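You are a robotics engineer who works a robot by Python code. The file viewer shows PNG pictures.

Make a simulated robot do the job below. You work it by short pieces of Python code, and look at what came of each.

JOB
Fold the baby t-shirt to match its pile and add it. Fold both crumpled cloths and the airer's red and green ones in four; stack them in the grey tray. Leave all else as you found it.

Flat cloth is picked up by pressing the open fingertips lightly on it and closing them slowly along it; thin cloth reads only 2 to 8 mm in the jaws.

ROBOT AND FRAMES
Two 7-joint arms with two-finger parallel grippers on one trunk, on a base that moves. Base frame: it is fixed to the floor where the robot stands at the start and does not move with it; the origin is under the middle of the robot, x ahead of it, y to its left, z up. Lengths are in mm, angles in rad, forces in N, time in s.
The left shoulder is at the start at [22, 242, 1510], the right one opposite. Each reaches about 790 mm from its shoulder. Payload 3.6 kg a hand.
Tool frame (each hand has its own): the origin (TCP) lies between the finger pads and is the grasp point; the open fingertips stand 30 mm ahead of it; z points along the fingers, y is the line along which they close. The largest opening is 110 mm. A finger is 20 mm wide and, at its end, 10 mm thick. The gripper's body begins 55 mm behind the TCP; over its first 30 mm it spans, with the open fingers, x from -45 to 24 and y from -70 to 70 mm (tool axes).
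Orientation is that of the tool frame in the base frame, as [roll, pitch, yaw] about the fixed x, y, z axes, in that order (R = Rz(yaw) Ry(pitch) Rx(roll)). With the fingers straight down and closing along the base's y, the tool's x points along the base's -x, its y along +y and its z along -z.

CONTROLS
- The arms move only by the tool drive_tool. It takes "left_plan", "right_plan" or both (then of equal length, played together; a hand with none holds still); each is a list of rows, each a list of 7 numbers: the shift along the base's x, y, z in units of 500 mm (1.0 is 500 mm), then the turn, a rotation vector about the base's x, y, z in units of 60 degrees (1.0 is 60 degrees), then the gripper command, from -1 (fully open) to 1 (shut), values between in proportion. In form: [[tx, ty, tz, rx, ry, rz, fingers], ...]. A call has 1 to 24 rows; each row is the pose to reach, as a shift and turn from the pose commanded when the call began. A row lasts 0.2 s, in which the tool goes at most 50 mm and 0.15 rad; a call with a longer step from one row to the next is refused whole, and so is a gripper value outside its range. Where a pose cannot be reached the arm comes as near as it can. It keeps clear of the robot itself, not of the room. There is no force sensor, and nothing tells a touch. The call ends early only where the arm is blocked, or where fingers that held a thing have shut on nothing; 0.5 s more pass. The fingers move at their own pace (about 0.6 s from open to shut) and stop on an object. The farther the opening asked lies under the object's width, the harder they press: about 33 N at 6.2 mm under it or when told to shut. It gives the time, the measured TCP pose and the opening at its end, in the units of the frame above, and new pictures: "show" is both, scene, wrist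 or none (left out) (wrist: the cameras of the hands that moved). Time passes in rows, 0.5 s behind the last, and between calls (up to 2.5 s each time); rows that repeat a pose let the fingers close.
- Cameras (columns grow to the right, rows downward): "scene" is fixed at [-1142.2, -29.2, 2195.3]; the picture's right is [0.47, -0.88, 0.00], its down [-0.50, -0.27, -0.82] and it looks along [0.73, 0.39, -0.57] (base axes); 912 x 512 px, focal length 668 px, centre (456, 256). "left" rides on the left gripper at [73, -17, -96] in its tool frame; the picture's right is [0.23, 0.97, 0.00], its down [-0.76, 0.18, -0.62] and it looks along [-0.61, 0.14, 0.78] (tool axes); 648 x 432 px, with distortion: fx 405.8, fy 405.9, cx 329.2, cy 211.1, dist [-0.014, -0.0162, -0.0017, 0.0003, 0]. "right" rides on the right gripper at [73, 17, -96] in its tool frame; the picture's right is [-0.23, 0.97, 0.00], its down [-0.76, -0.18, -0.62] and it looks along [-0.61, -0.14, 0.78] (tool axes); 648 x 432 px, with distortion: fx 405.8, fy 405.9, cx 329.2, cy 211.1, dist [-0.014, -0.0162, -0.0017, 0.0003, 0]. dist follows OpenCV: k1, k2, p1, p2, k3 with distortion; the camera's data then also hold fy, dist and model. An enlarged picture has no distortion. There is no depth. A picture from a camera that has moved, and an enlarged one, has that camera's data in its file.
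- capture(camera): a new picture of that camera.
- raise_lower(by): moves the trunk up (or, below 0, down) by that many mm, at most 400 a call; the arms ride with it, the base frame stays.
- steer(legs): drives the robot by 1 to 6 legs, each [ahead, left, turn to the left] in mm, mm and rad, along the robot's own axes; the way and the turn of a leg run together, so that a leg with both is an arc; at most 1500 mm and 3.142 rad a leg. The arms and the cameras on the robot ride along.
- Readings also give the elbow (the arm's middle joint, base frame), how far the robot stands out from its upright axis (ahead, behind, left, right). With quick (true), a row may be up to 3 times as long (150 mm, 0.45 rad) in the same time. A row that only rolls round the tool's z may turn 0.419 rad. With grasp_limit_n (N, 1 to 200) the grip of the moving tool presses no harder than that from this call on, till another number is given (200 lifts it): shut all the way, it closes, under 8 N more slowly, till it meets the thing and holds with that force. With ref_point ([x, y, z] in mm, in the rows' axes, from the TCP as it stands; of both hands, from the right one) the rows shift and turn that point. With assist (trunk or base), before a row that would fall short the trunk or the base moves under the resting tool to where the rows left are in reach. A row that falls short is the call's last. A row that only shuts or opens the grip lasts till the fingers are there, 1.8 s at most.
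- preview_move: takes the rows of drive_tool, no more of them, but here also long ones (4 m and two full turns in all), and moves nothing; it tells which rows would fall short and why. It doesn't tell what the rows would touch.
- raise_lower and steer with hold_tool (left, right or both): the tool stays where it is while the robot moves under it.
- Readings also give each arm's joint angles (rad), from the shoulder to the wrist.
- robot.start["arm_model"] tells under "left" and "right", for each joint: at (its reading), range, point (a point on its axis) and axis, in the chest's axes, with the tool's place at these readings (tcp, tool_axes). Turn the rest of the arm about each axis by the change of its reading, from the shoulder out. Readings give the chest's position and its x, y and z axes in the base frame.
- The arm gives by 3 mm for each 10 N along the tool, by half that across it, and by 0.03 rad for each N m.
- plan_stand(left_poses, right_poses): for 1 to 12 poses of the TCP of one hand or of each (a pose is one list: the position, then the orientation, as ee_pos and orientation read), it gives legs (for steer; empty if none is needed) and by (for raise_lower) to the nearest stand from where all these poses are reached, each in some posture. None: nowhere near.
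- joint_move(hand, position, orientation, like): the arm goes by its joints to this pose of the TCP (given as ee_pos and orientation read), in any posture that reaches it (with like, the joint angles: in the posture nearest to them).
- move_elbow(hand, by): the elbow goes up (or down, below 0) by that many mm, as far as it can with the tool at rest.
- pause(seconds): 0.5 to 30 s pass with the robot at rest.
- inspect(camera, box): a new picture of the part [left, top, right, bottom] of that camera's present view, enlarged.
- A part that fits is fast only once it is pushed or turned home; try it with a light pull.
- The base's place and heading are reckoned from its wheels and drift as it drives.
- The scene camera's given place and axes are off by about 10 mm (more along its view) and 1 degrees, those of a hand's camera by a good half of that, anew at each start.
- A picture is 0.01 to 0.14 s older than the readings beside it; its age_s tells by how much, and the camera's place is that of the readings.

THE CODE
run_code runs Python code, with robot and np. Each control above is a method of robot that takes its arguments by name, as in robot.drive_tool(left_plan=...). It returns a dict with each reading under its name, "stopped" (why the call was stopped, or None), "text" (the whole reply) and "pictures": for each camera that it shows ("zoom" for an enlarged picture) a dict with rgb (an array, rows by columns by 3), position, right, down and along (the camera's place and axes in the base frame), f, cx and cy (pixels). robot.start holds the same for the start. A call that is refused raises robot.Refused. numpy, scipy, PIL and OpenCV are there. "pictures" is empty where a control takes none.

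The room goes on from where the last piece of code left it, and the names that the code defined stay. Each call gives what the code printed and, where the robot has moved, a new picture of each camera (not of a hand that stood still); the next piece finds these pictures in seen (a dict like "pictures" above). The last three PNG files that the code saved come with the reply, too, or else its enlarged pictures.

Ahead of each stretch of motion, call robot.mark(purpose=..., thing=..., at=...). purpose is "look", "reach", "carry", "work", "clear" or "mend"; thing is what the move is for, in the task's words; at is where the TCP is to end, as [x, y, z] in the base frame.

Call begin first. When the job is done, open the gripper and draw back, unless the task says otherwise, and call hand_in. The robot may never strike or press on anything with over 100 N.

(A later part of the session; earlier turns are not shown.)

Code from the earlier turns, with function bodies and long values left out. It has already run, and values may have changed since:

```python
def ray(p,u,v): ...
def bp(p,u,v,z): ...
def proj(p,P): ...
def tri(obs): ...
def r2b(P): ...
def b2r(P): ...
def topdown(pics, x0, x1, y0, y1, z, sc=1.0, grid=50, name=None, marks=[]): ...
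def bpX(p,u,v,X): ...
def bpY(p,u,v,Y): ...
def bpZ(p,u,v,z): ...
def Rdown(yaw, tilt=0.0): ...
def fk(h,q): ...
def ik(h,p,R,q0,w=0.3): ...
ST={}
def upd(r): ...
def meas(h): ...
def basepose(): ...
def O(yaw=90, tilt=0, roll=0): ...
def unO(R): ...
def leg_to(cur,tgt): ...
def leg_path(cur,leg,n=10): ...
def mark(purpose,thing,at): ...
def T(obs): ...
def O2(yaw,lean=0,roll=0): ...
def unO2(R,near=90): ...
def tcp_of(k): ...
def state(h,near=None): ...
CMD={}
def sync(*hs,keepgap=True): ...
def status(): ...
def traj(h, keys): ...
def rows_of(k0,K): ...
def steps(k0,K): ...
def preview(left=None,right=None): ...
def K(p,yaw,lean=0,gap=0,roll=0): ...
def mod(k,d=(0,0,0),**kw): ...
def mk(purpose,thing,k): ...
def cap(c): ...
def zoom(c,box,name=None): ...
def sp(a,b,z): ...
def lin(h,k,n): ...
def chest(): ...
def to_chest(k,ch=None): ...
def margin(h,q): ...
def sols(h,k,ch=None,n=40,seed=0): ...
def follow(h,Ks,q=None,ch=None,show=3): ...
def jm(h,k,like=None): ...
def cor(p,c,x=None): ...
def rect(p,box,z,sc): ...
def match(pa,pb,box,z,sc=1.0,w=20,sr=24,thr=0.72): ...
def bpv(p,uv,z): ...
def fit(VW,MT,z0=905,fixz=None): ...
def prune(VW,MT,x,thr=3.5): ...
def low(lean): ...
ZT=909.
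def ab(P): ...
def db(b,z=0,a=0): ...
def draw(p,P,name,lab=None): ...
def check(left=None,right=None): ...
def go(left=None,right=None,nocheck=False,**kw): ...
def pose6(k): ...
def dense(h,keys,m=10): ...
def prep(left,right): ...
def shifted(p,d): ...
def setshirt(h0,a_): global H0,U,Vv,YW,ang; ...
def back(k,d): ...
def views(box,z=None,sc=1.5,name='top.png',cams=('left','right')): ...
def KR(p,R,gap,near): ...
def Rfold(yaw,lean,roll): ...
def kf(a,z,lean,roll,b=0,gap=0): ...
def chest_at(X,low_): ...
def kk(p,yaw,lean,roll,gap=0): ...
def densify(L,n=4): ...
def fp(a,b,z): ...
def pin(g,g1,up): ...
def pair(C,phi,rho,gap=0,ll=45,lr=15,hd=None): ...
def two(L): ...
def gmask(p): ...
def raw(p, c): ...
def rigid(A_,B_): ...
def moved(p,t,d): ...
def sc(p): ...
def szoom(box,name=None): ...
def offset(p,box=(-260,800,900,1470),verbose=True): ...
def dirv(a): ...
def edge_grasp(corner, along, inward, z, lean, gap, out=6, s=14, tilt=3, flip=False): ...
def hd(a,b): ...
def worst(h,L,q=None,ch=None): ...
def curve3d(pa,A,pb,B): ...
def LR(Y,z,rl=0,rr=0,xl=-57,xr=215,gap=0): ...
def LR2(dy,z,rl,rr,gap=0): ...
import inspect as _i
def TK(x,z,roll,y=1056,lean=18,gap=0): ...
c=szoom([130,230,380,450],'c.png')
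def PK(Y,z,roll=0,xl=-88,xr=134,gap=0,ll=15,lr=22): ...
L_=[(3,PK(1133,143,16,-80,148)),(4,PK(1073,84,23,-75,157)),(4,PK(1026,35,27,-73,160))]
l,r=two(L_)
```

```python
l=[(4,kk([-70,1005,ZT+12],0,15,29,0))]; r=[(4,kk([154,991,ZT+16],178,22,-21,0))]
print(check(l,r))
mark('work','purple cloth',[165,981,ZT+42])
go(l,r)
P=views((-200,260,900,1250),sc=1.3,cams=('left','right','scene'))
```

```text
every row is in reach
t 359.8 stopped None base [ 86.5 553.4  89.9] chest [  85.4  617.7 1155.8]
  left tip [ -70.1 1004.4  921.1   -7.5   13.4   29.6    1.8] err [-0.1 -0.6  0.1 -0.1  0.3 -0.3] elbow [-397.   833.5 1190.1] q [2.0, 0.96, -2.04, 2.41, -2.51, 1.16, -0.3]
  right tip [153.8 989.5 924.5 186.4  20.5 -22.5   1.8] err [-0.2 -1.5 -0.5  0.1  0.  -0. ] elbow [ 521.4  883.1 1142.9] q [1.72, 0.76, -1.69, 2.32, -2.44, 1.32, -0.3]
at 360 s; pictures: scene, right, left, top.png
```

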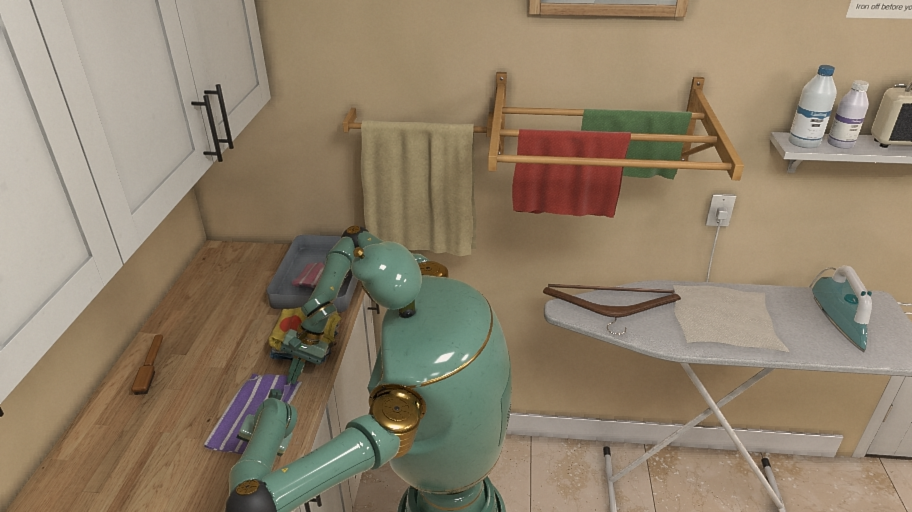

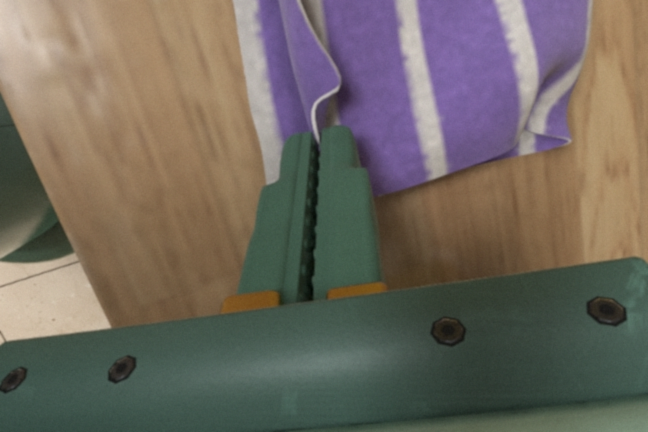

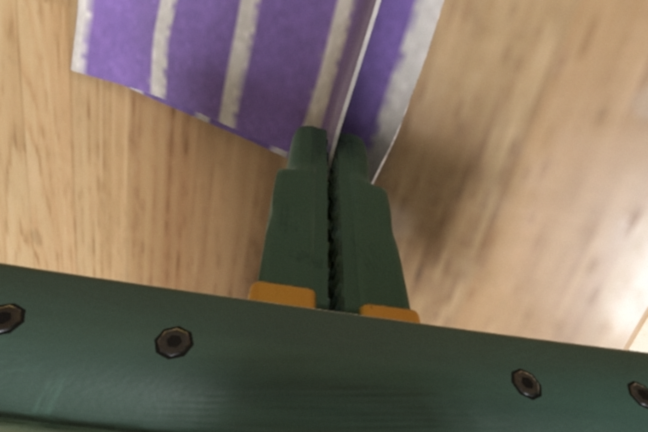

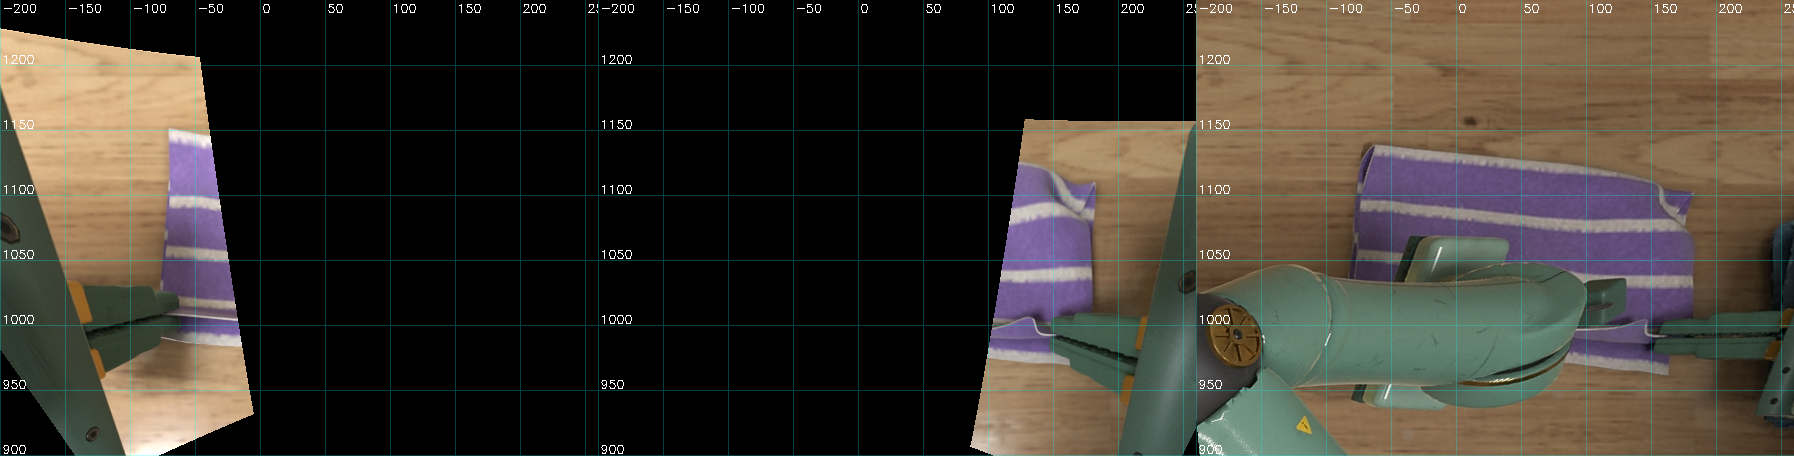

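```python
l0=CMD['left'].copy(); r0=CMD['right'].copy()
l1=mod(l0,(0,-4,0),gap=20); r1=mod(r0,(0,-4,0),gap=20)
l2=back(l1,45); r2=back(r1,45)
l3=K([-220,980,ZT+150],0,25,20,0); 
r3=K([45,1050,ZT+110],86,20,34,0)
l=[(3,l1),(3,l2),(12,l3)]; r=[(3,r1),(3,r2),(12,r3)]
print(check(l,r))
mark('clear','purple cloth',[45,1040,ZT+138])
go(l,r)
P=views((-120,220,930,1180),sc=2.5,cams=('right','scene'),z=ZT+5)
c=szoom([195,360,315,470],'c.png')
```

```text
left hand would fall short: row 6, 7 (row 6: joint 4 at its end (1 is at the shoulder); short by 4.0 mm and 0.0 rad; another posture of the arm reaches the last pose; with assist the robot looks for a place from which the rows are in reach)
Traceback (most recent call last):
  File "code149", line 9, in <module>
    go(l,r)
    ~~^^^^^
  File "code33", line 10, in go
    if 'every row is in reach' not in t: raise RuntimeError('not run: '+t)
                                         ^^^^^^^^^^^^^^^^^^^^^^^^^^^^^^^^^
RuntimeError: not run: left hand would fall short: row 6, 7 (row 6: joint 4 at its end (1 is at the shoulder); short by 4.0 mm and 0.0 rad; another posture of the arm reaches the last pose; with assist the robot looks for a place from which the rows are in reach)
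at 360 s; pictures: scene
```

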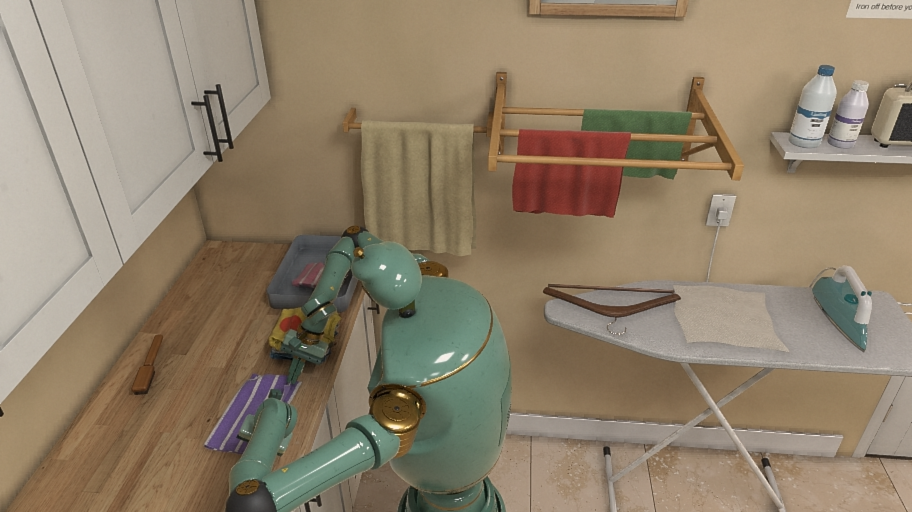

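```python
l2=kk([-98,988,ZT+42],0,17,21,20)
l=[(3,l1),(3,l2),(12,l3)]; r=[(3,r1),(3,r2),(12,r3)]
print(check(l,r))
mark('clear','purple cloth',[45,1040,ZT+138])
go(l,r)
P=views((-120,220,930,1180),sc=2.5,cams=('right','scene'),z=ZT+5)
c=szoom([195,360,315,470],'c.png')
```

```text
every row is in reach
t 364.8 stopped None base [ 86.5 553.4  89.9] chest [  85.5  618.8 1153.9]
  left tip [-219.6  980.1 1058.8    0.2   25.3    0.    19.8] err [ 0.4  0.1 -0.2  0.2  0.3  0. ] elbow [-451.   729.3 1206.2] q [2.39, 1.31, -1.96, 1.93, -1.53, 1.78, -1.5]
  right tip [  45.1 1048.9 1018.4   85.9   19.8   -0.2   33.8] err [ 0.1 -1.1 -0.6 -0.1 -0.2 -0.2] elbow [ 327.7  946.3 1206.1] q [1.92, 0.09, -1.52, 1.66, -2.41, 2.02, 0.95]
at 365 s; pictures: scene, right, left, top.png, c.png
```

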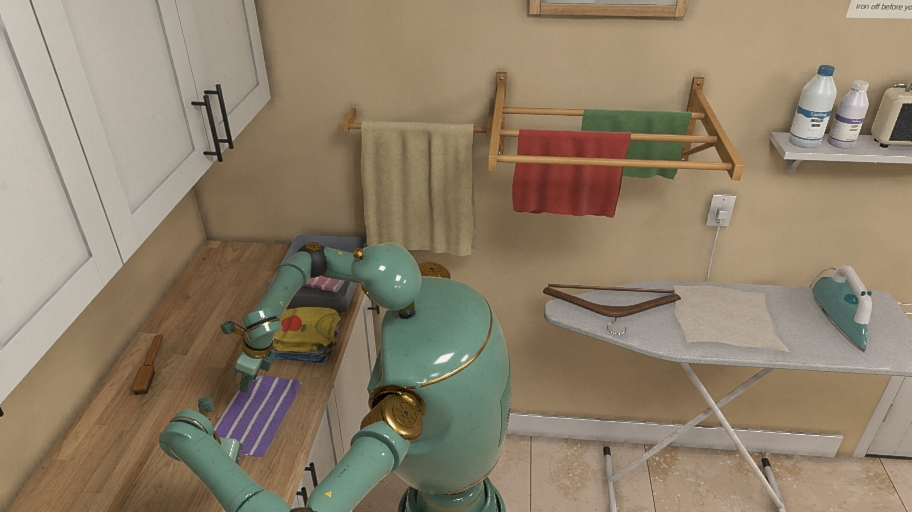

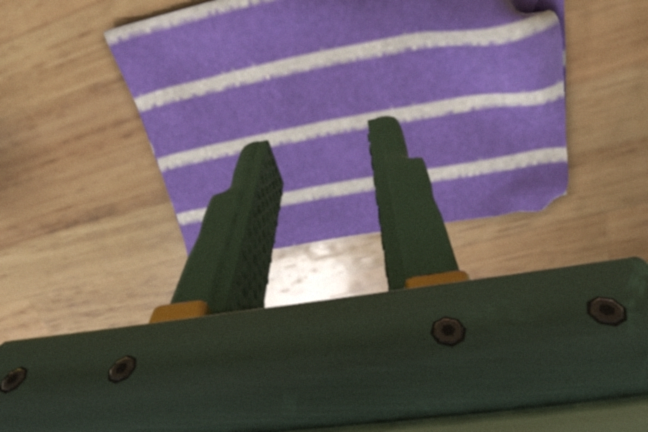

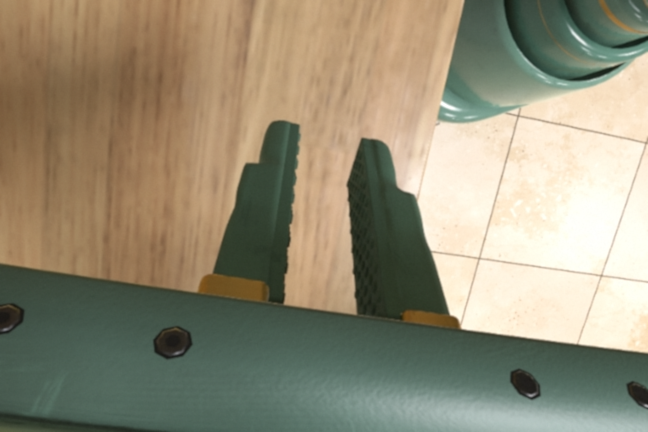

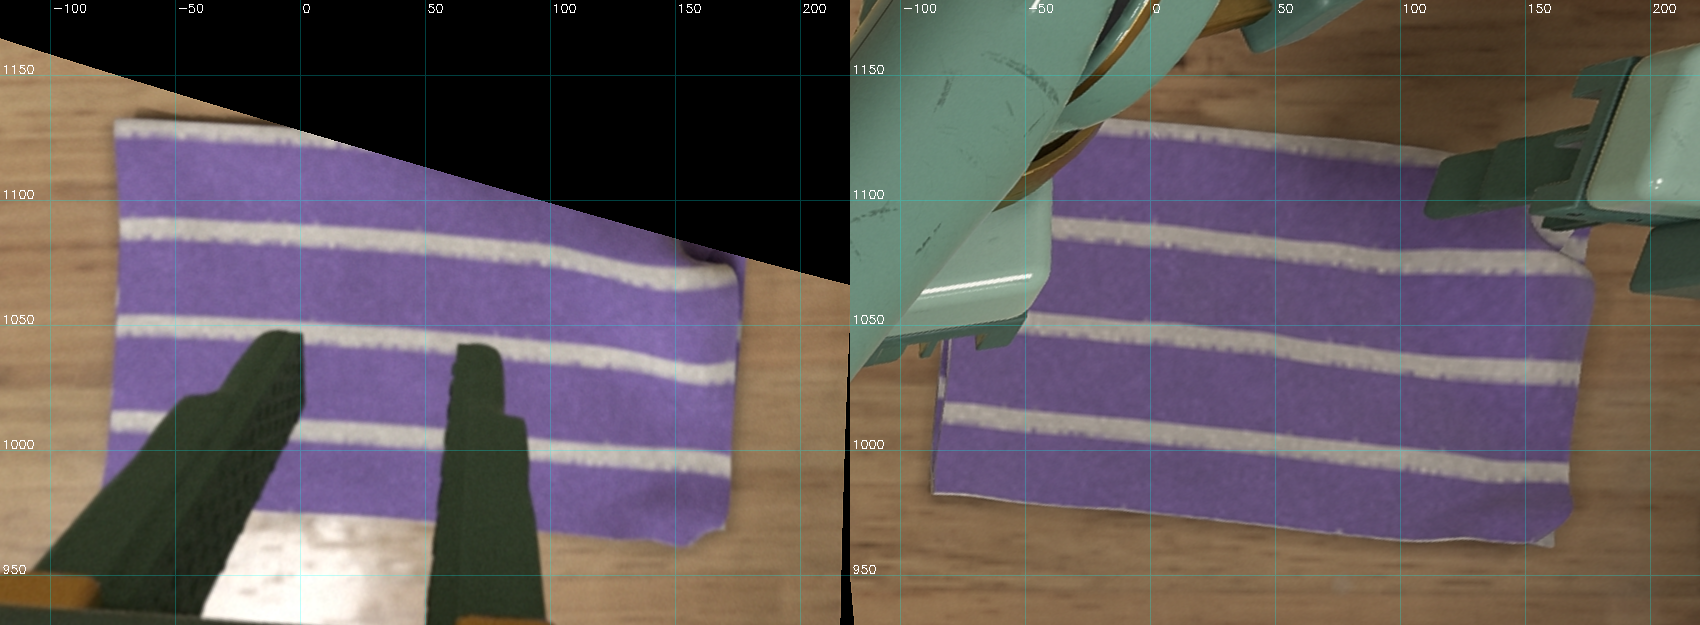

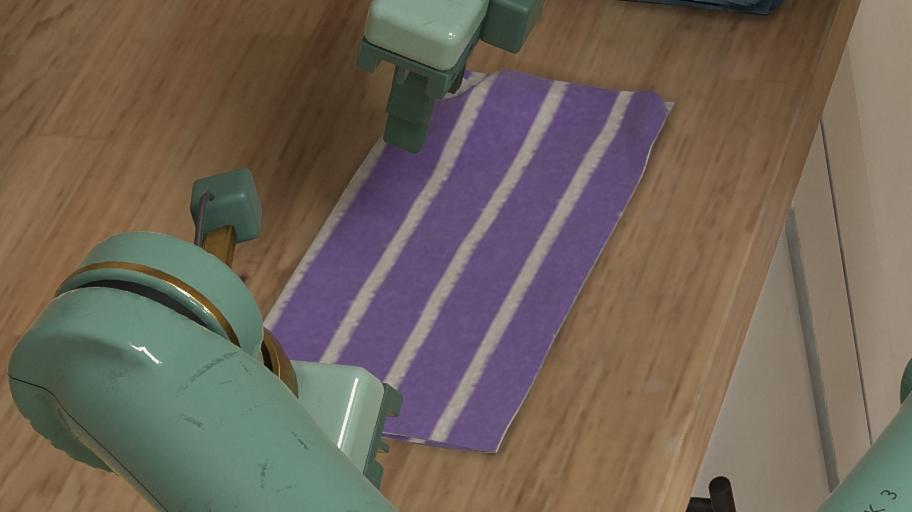

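```python
g=K([49.5,1055,ZT-2.5+low(20)],85.5,20,34,0)
mk('reach','purple cloth',g)
go(right=[(4,mod(g,(0,-2,25))),(4,g)])
mk('work','purple cloth',g)
go(right=[(6,mod(g,(0,0,0.5),gap=0)),(1,mod(g,(0,0,1.5),gap=0))])
c=szoom([195,360,315,470],'c.png')
```

```text
t 366.6 stopped None base [ 86.5 553.4  89.9] chest [  85.6  617.5 1154.4]
  left tip [-219.4  978.8 1059.6    0.2   25.2    0.    19.8] err [ 0.6 -1.2  0.6  0.2  0.2  0. ] elbow [-451.   729.3 1206.2] q [2.39, 1.31, -1.96, 1.93, -1.54, 1.78, -1.5]
  right tip [  49.6 1053.1  913.3   85.4   20.5    0.1   33.8] err [ 0.1 -1.9  3.4 -0.1  0.5  0.1] elbow [ 330.3  950.5 1148. ] q [1.75, 0.1, -1.67, 1.68, -2.51, 1.83, 1.11]
t 369.4 stopped None base [ 86.5 553.4  89.9] chest [  85.3  617.9 1154.1]
  left tip [-219.8  979.1 1059.3    0.2   25.2    0.    19.8] err [ 0.2 -0.9  0.3  0.2  0.2  0. ] elbow [-451.   729.3 1206.2] q [2.39, 1.31, -1.96, 1.93, -1.54, 1.78, -1.51]
  right tip [  49.5 1054.   913.3   85.5   20.4   -0.1    3.1] err [ 0.  -1.   1.9 -0.   0.4 -0.1] elbow [ 330.3  950.5 1148. ] q [1.75, 0.1, -1.67, 1.68, -2.51, 1.83, 1.11]
at 369 s; pictures: scene, right, c.png
```

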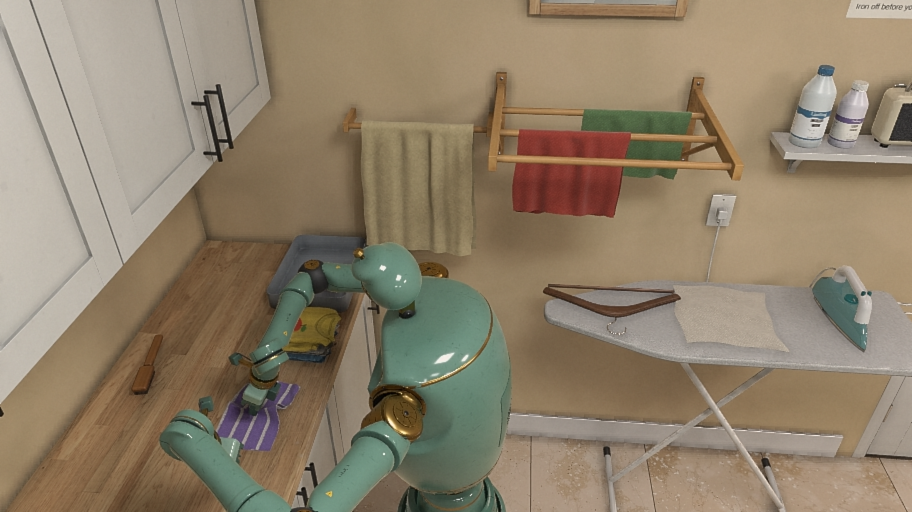

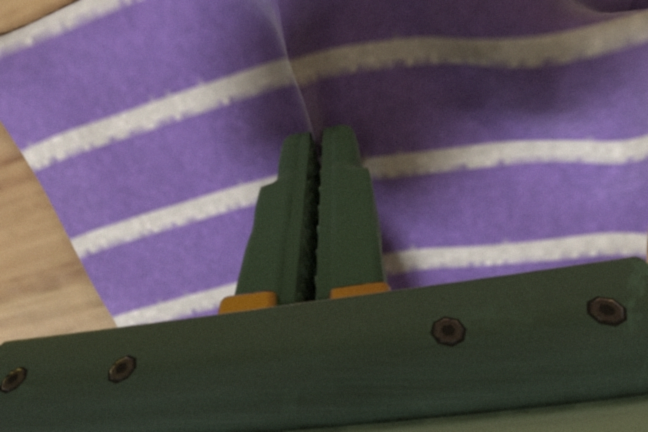

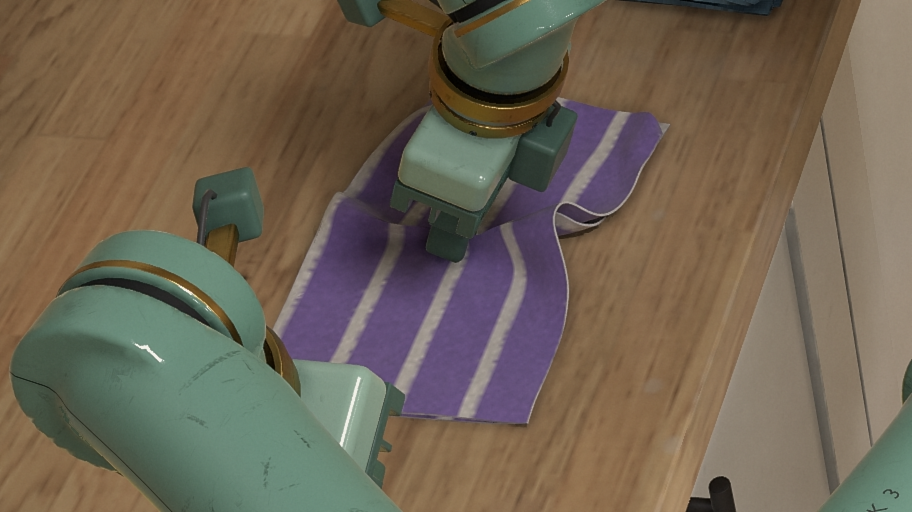

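```python
car=[(4,K([50,1054,ZT+50],87,20,0,0)),(4,K([65,1054,ZT+160],90,18,0,0)),(3,TK(140,208,0,1054)),(8,TK(480,220,0,1056)),(5,TK(690,208,-12)),(4,TK(748,168,-18))]
print(worst('right',[CMD['right']]+[k for n,k in car]))
mk('carry','purple cloth',TK(578,40,-15))
go(right=car)
c=szoom([255,195,385,325],'c.png')
```

```text
(0, np.float64(0.36), np.float64(628.0))
t 376.4 stopped None base [ 86.5 553.4  89.9] chest [  85.8  618.7 1153.3]
  left tip [-219.8  979.7 1059.3    0.2   25.2    0.    19.8] err [ 0.2 -0.3  0.3  0.2  0.2  0. ] elbow [-451.1  729.5 1205.1] q [2.4, 1.31, -1.96, 1.93, -1.54, 1.78, -1.51]
  right tip [ 748.9 1055.2 1076.6   95.7   17.2  -18.9    2.9] err [ 0.9 -0.8 -0.4 -0.   0.1 -0. ] elbow [ 628.6  716.7 1186.1] q [2.23, 1.38, -1.74, 1.29, -2.43, 1.86, -0.78]
at 377 s; pictures: scene, right, c.png
```

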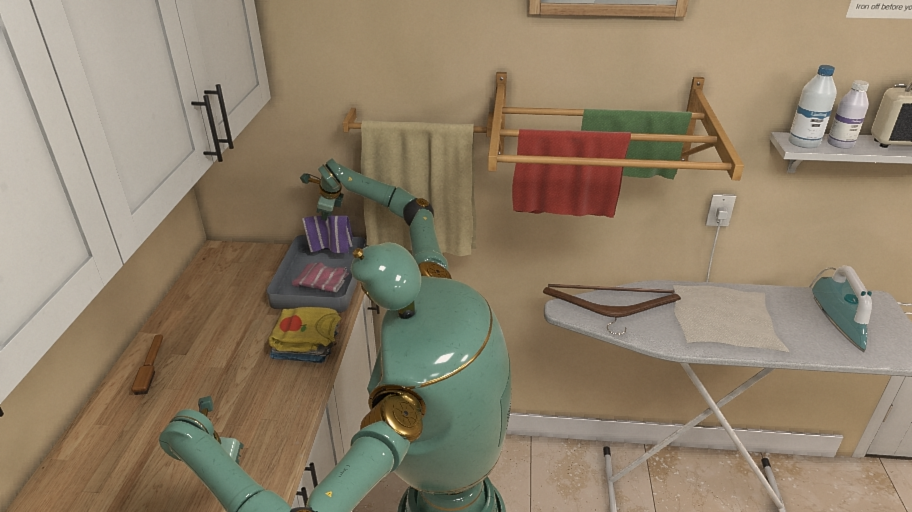

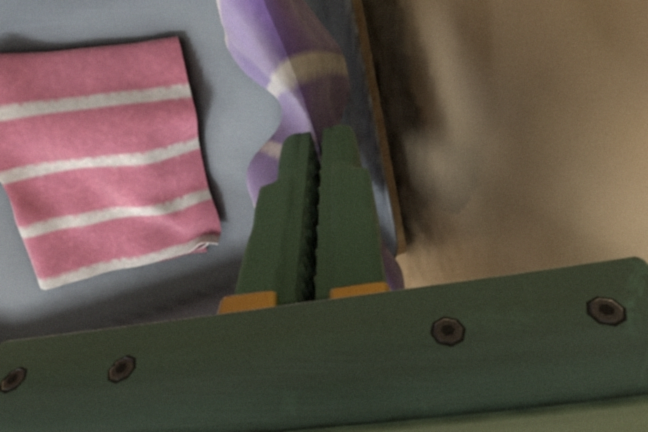

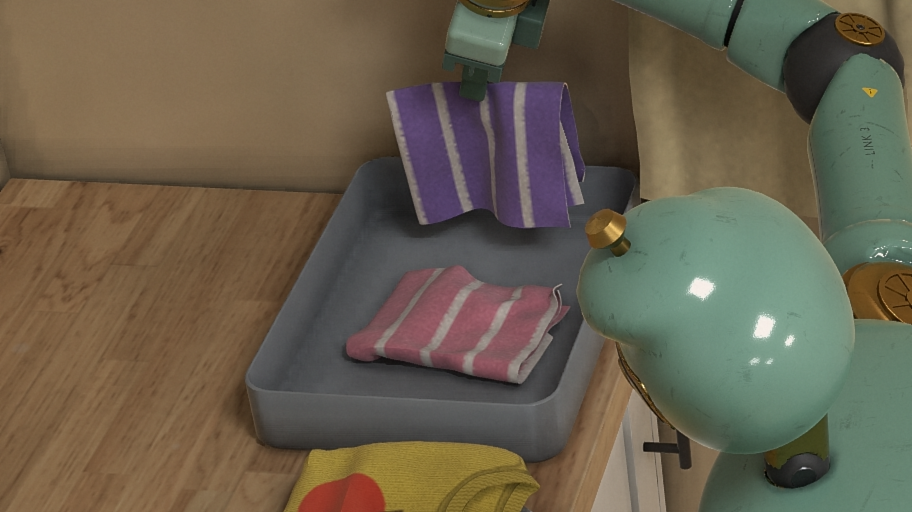

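```python
pr=cor(cap('right'),'right')
for a,b in [((180,37),(459,265)),((45,289),(521,382)),((219,243),(562,285))]:
    print(T([(pr,*a),(shifted(c,np.array([7,3,0])),*b)]))
P=views((470,820,900,1200),sc=2,cams=('right','scene'),z=ZT+18)
```

```text
(array([ 708.3, 1096.8,  921.7]), [21.3, 21.3])
(array([559.1, 978.7, 922.1]), [3.2, 3.2])
(array([685.7, 977.9, 926.9]), [1.9, 1.9])
at 378 s; pictures: top.png
```

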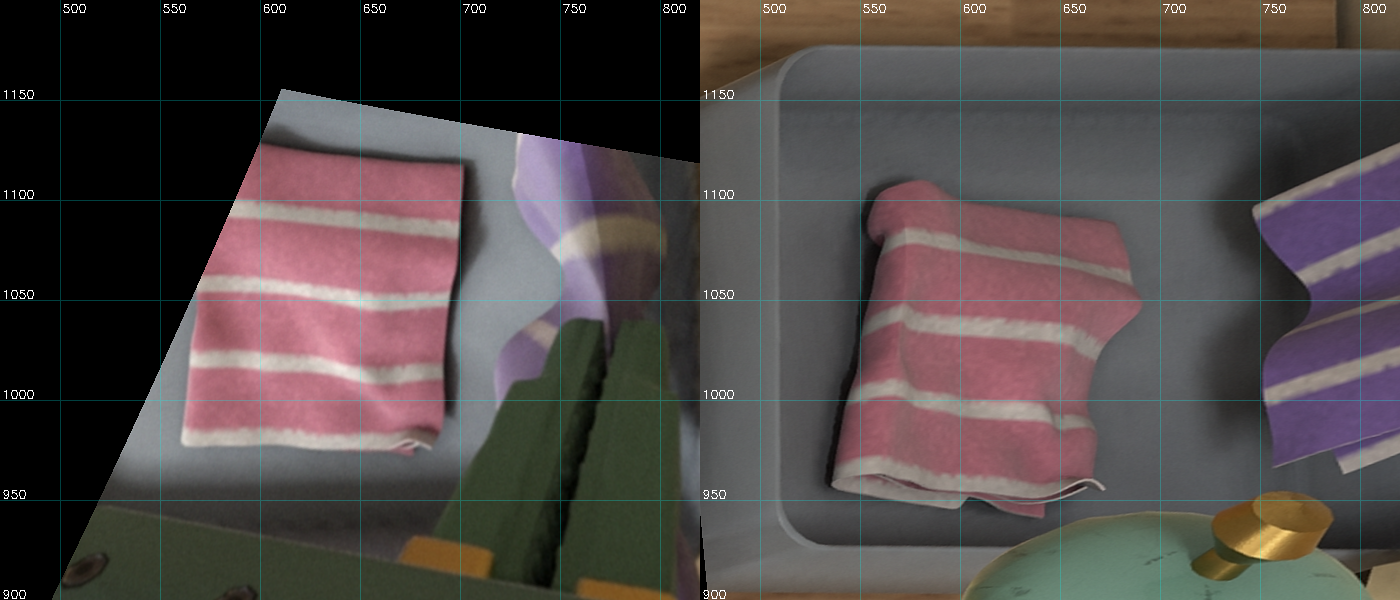

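```python
def TK2(x,z,roll,y=1056,yaw=88,lean=18,gap=0): return kk([x,y,ZT+z],yaw,lean,roll,gap)
lay=[(2,TK2(744,143,-18)),(2,TK2(720,118,-18)),(3,TK2(675,84,-18)),(3,TK2(628,58,-18)),(4,TK2(579,41,-18,1058))]
mk('carry','purple cloth',lay[-1][1])
go(right=lay)
P=views((470,820,900,1200),sc=2,cams=('right','scene'),z=ZT+30)
c=szoom([255,215,385,325],'c.png')
```

```text
t 380.7 stopped None base [ 86.5 553.4  89.9] chest [  85.4  618.5 1154.1]
  left tip [-219.9  979.8 1059.2    0.2   25.2    0.    19.8] err [ 0.1 -0.2  0.2  0.2  0.2  0. ] elbow [-451.3  729.5 1206. ] q [2.39, 1.31, -1.96, 1.93, -1.54, 1.78, -1.51]
  right tip [ 579.4 1057.2  949.4   93.9   17.1  -18.9    2.9] err [ 0.4 -0.8 -0.6  0.2 -0.  -0. ] elbow [ 628.1  725.8 1165. ] q [2.0, 1.37, -1.87, 1.89, -2.48, 1.68, 0.03]
at 381 s; pictures: scene, right, top.png, c.png
```

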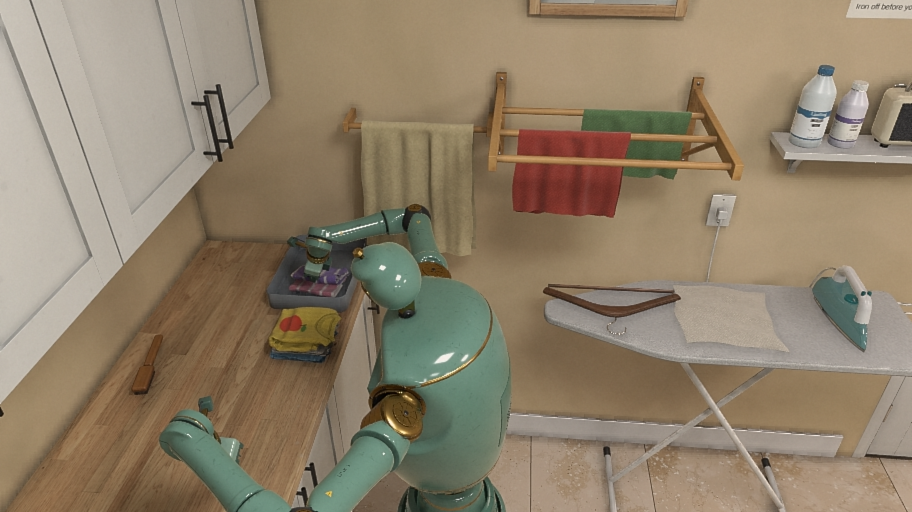

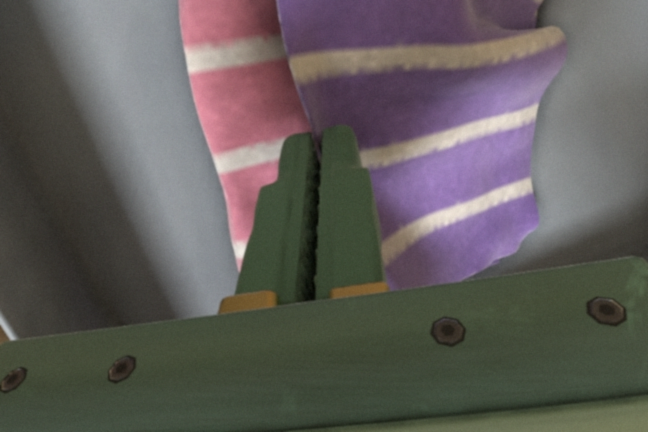

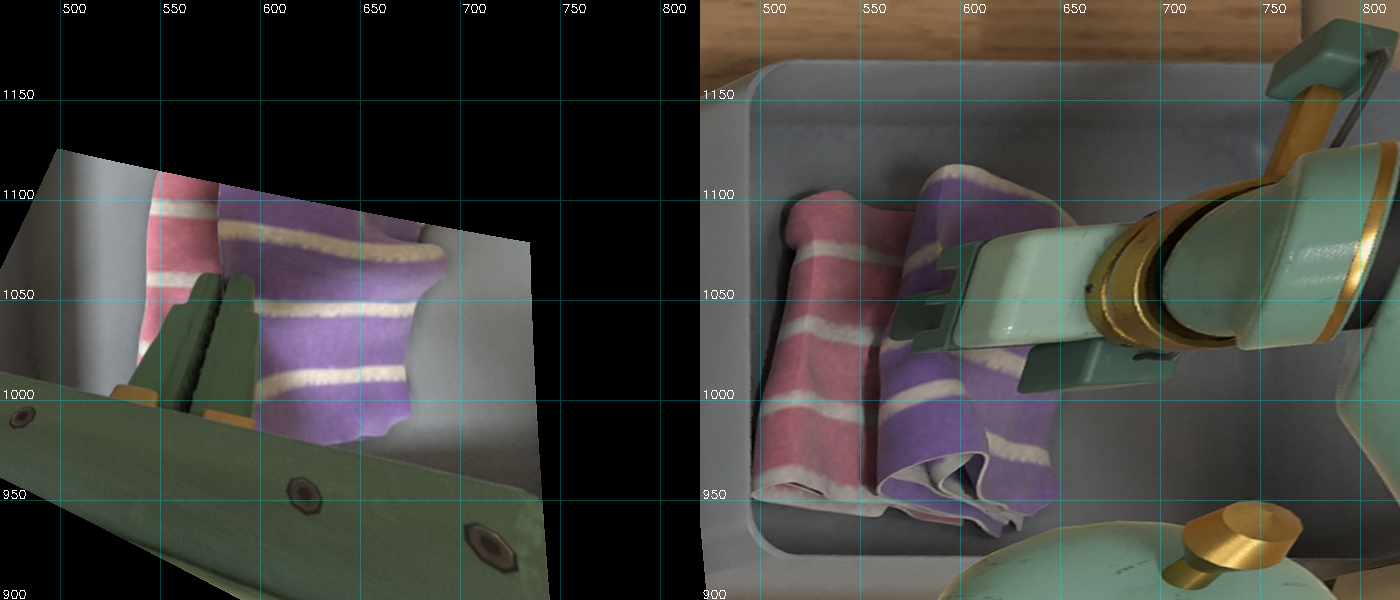

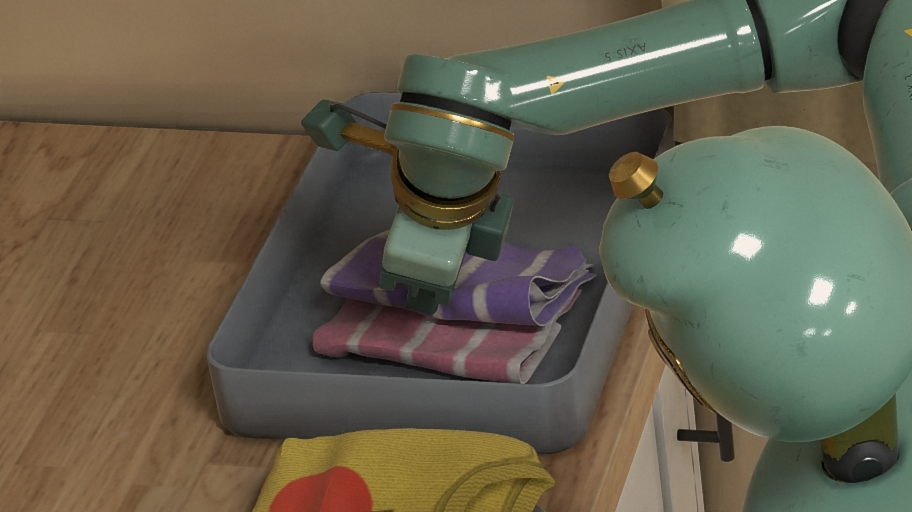

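```python
k=TK2(548,34,-15,1060)
mk('carry','purple cloth',k)
go(right=[(5,k)])
P=views((470,820,900,1200),sc=2,cams=('right','scene'),z=ZT+25)
c=szoom([255,215,385,325],'c.png')
```

```text
t 382.3 stopped None base [ 86.5 553.4  89.9] chest [  85.6  618.4 1154.1]
  left tip [-219.8  979.8 1059.3    0.2   25.2    0.    19.8] err [ 0.2 -0.2  0.3  0.2  0.2  0. ] elbow [-451.3  729.5 1206. ] q [2.39, 1.31, -1.96, 1.93, -1.54, 1.78, -1.51]
  right tip [ 548.1 1059.5  942.2   92.9   17.1  -15.9    2.9] err [ 0.1 -0.5 -0.8  0.1 -0.3 -0.2] elbow [ 624.2  737.2 1165.9] q [1.97, 1.33, -1.85, 1.92, -2.44, 1.67, 0.12]
at 383 s; pictures: scene, right, top.png, c.png
```

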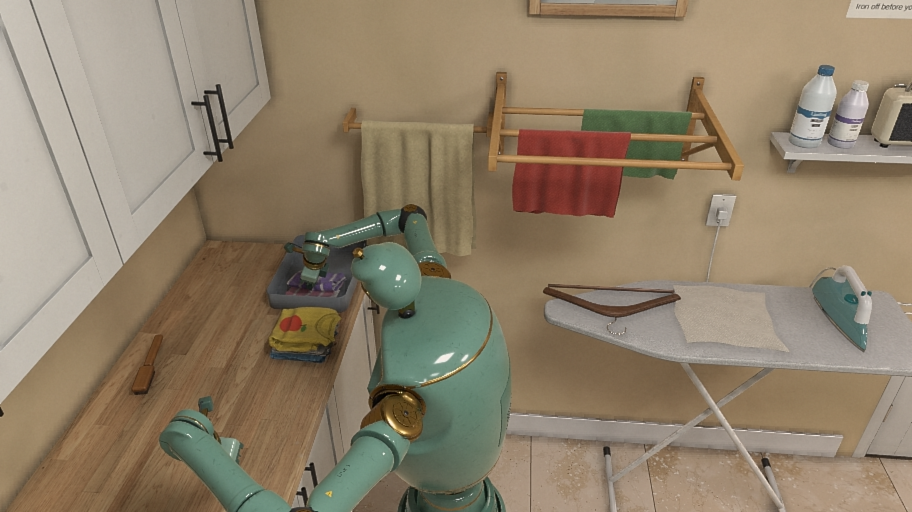

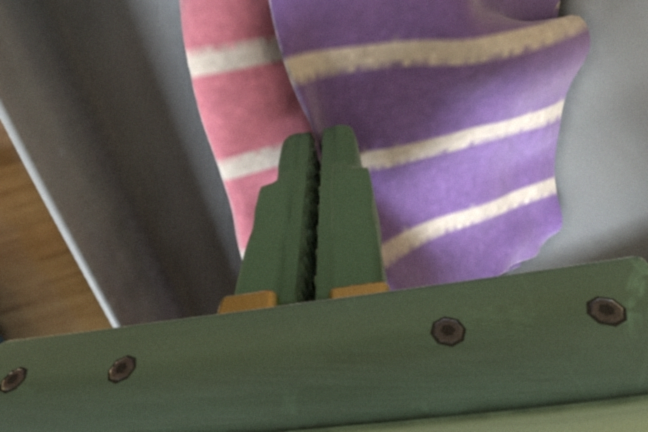

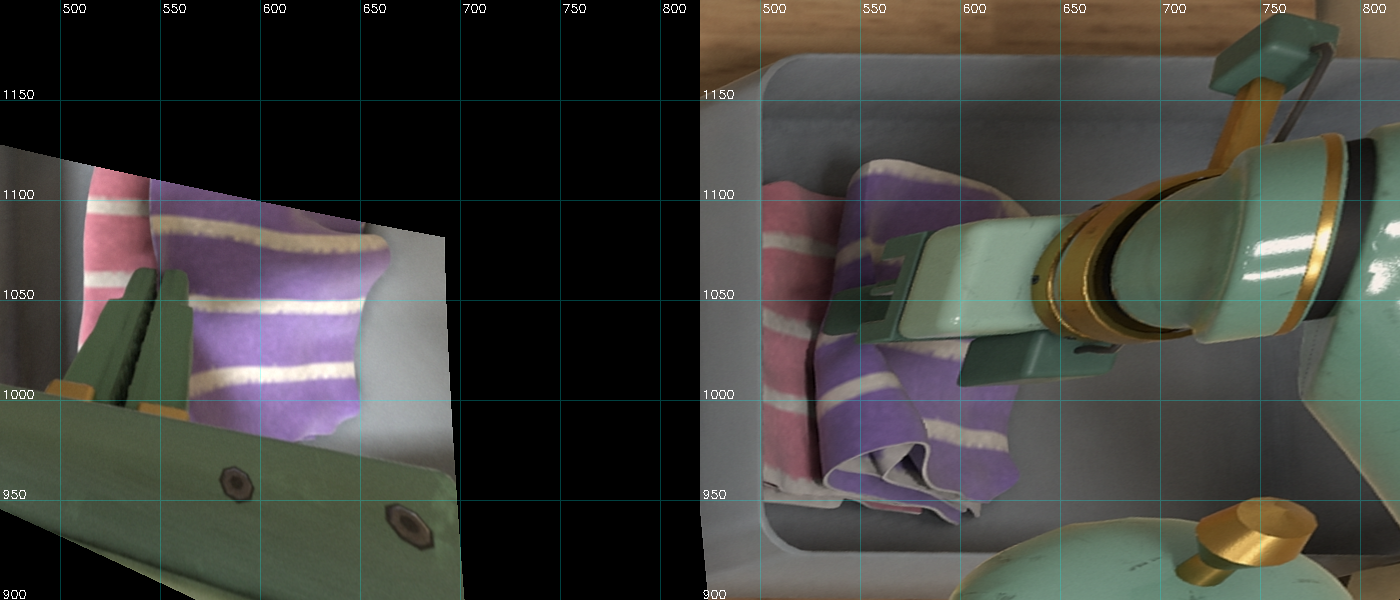

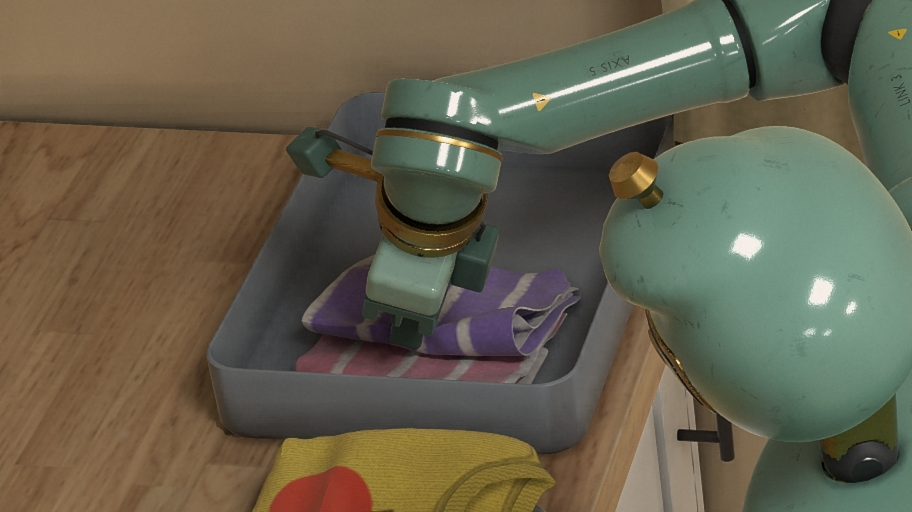

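```python
c=szoom([305,262,355,302],'c.png'); a=zoom('right',[330,0,648,300],'a.png')
```

```text
at 383 s; pictures: c.png, a.png
```

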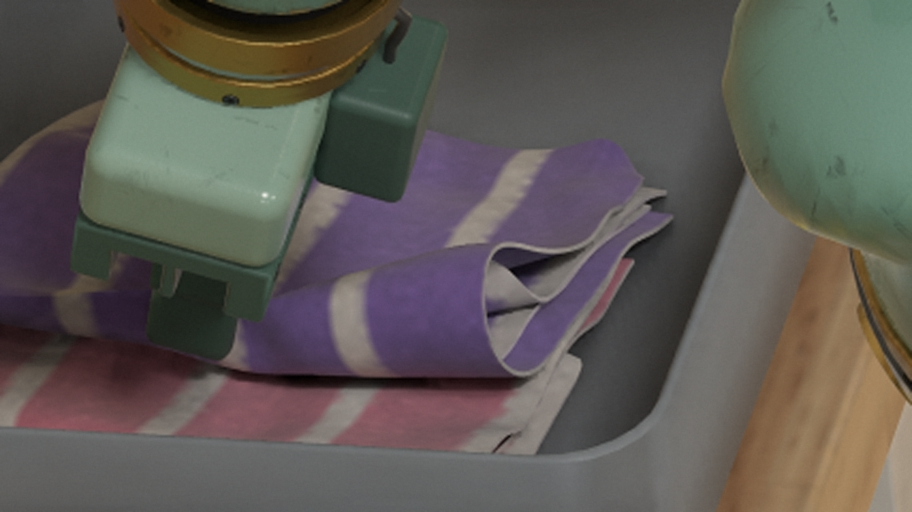

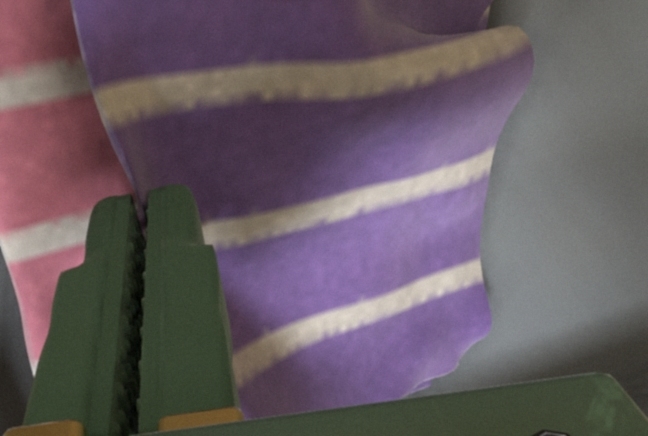

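```python
k1=TK2(544,21,-16,1060); k2=TK2(596,21,-24,1061)
mk('mend','purple cloth',k2)
go(right=[(3,k1),(7,k2)])
P=views((470,820,900,1200),sc=2,cams=('right','scene'),z=ZT+22)
c=szoom([255,215,385,325],'c.png')
```

```text
t 384.9 stopped None base [ 86.5 553.4  89.9] chest [  85.4  618.3 1154.1]
  left tip [-219.9  979.6 1059.3    0.2   25.2    0.    19.8] err [ 0.1 -0.4  0.3  0.2  0.2  0. ] elbow [-451.3  729.5 1206. ] q [2.39, 1.31, -1.96, 1.93, -1.54, 1.78, -1.51]
  right tip [ 596.5 1059.9  929.2   95.7   16.3  -25.1    2.9] err [ 0.5 -1.1 -0.8  0.2 -0.1  0. ] elbow [ 625.5  732.5 1159.9] q [1.94, 1.35, -1.89, 1.88, -2.6, 1.67, 0.06]
at 385 s; pictures: scene, right, top.png, c.png
```

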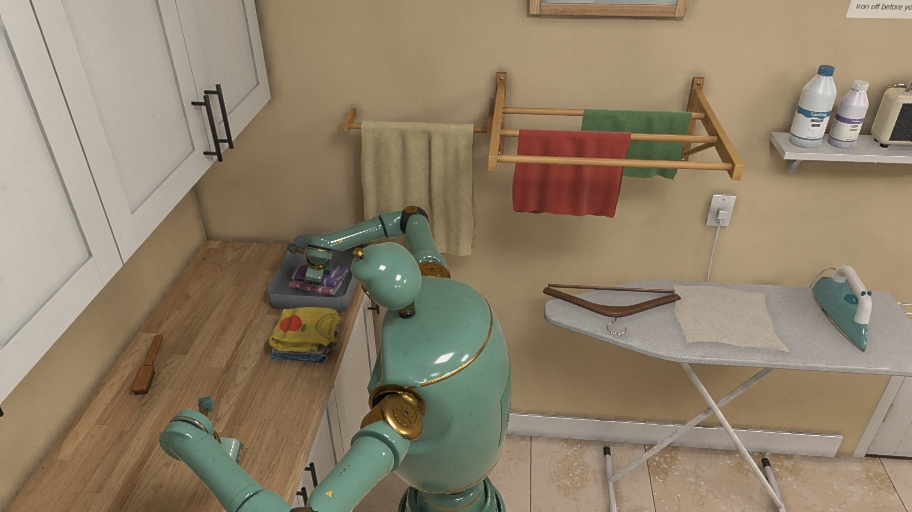

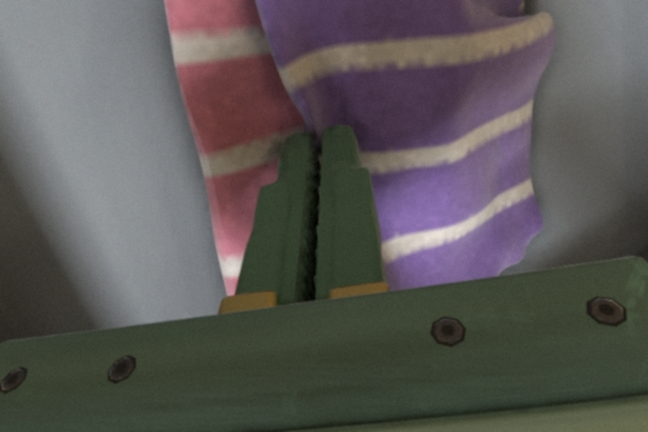

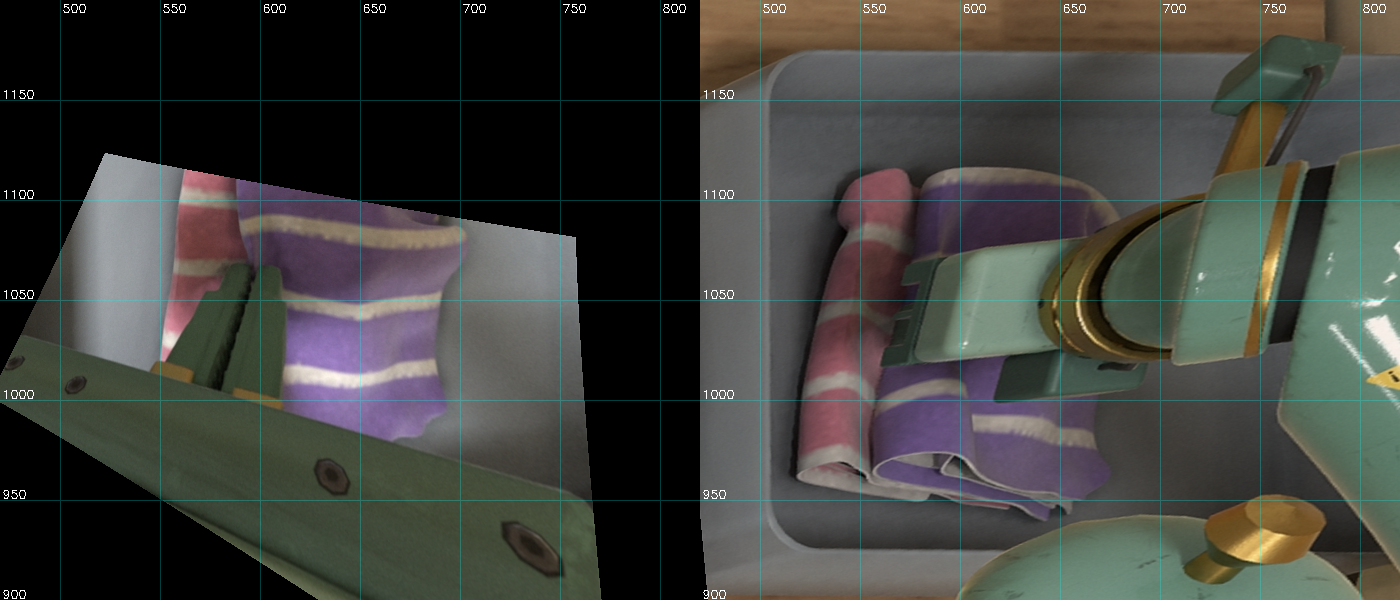

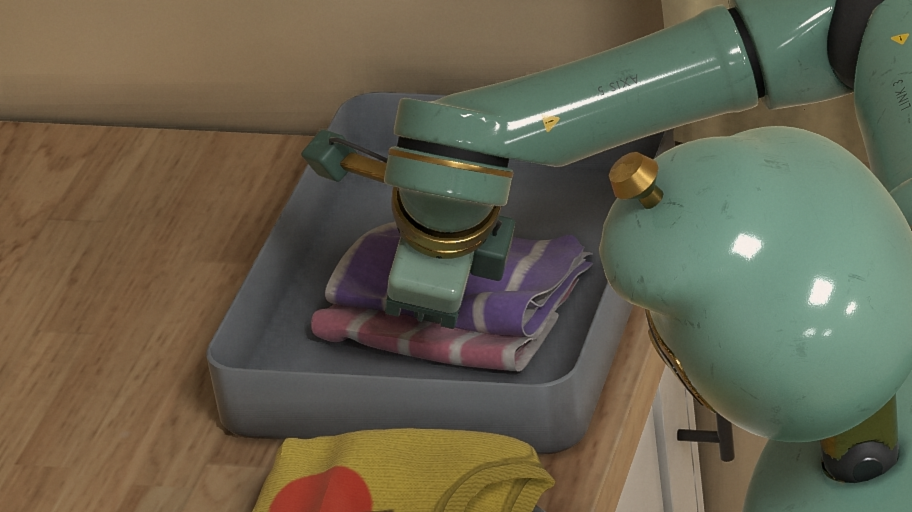

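```python
ZA1=szoom([480,60,760,230],'a.png'); ZA2=szoom([500,150,640,230],'b.png'); ZA3=szoom([600,90,750,190],'c.png')
r=robot.pause if False else None
print({k:v for k,v in ST.items() if k not in('pictures','text')} if isinstance(ST,dict) else ST)
```

```text
{'stopped': None, 'clock': 384.9, 'left_ee_pos': [-598.3, 809.7, 1086.4], 'left_orientation': [-3.141, -0.44, 0.407], 'left_finger_gap': 19.8, 'left_joint angles': [2.393, 1.311, -1.963, 1.927, -1.536, 1.78, -1.506], 'left_elbow': [-701.3, 494.0, 1206.0], 'right_ee_pos': [125.4, 1196.2, 955.3], 'right_orientation': [2.704, -0.284, 2.074], 'right_finger_gap': 2.9, 'right_joint angles': [1.939, 1.351, -1.885, 1.878, -2.597, 1.67, 0.063], 'right_elbow': [288.0, 919.2, 1159.9], 'trunk travel left (down, up)': [-267.0, 496.0], 'robot x, y, heading': [-137.6, 543.0, 1.972], 'stands out': [560.0, 300.0, 610.0, 610.0], 'chest position': [-164.0, 602.2, 1154.1], 'chest axes': [[-0.3859, 0.9051, -0.1785], [-0.9199, -0.3922, 0.0], [-0.07, 0.1642, 0.9839]], 'arm_model': {'left': {'at': [-0.25307, 2.35009, 0.47456, 1.45944, -1.57254, 2.14745, 2.64993], 'range': [[-1.15192, 2.96706], [-0.40143, 2.56563], [-2.56563, 2.56563], [0.03491, 2.51327], [-2.86234, 2.86234], [-2.86234, 2.86234], [-3.00197, 3.00197]], 'point': [[19.5, 173.4, 0.3], [19.5, 241.4, 0.3], [35.9, 308.0, 64.0], [101.8, 454.0, 215.3], [192.0, 453.5, 250.2], [379.2, 406.5, 282.9], [379.7, 406.3, 227.9]], 'axis': [[0.0, -1.0, -0.0002], [0.9682, 0.0, -0.2501], [-0.1758, -0.7113, -0.6806], [0.2842, 0.6253, -0.7268], [-0.9562, 0.2402, -0.1673], [-0.4181, 0.7622, 0.4943], [-0.0081, 0.0033, 1.0]], 'slides': [False, False, False, False, False, False, False], 'tcp': [380.8, 405.8, 92.9], 'tool_axes': [[-0.9999, -0.0069, -0.0081], [-0.0069, 1.0, -0.0034], [0.0081, -0.0033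, -1.0]]}, 'right': {'at': [2.16002, 0.15795, -1.61146, 1.58598, -1.63799, 1.97868, -2.35619], 'range': [[-1.15192, 2.96706], [-0.40143, 2.56563], [-2.56563, 2.56563], [0.03491, 2.51327], [-2.86234, 2.86234], [-2.86234, 2.86234], [-3.00197, 3.00197]], 'point': [[19.5, -173.9, 0.2], [19.5, -242.0, 0.2], [96.3, -256.7, 51.6], [280.1, -262.3, 173.1], [317.0, -175.3, 193.3], [344.6, 18.4, 202.2], [344.6, 18.3, 147.2]], 'axis': [[0.0, -1.0, -0.0002], [0.556, 0.0001, -0.8312], [0.8209, -0.1573, 0.549], [-0.5502, 0.0401, 0.8341], [0.1408, 0.989, 0.0454], [-0.6087, 0.6154, -0.5008], [-0.0008, -0.0018, -1.0]], 'slides': [False, False, False, False, False, False, False], 'tcp': [344.5, 18.1, 12.2], 'tool_axes': [[-1.0, 0.0065, 0.0008], [0.0065, 1.0, -0.0018], [-0.0008, -0.0018, -1.0]]}}, 'cut short': 'leg 2', "right joints allow a turn about the tool's z of": [2.967, -3.142], "left joints allow a turn about the tool's z of": [1.396, -4.363], 'right hand out of reach, approached as far as the arm can': 'row 1'}
at 385 s; pictures: a.png, b.png, c.png
```

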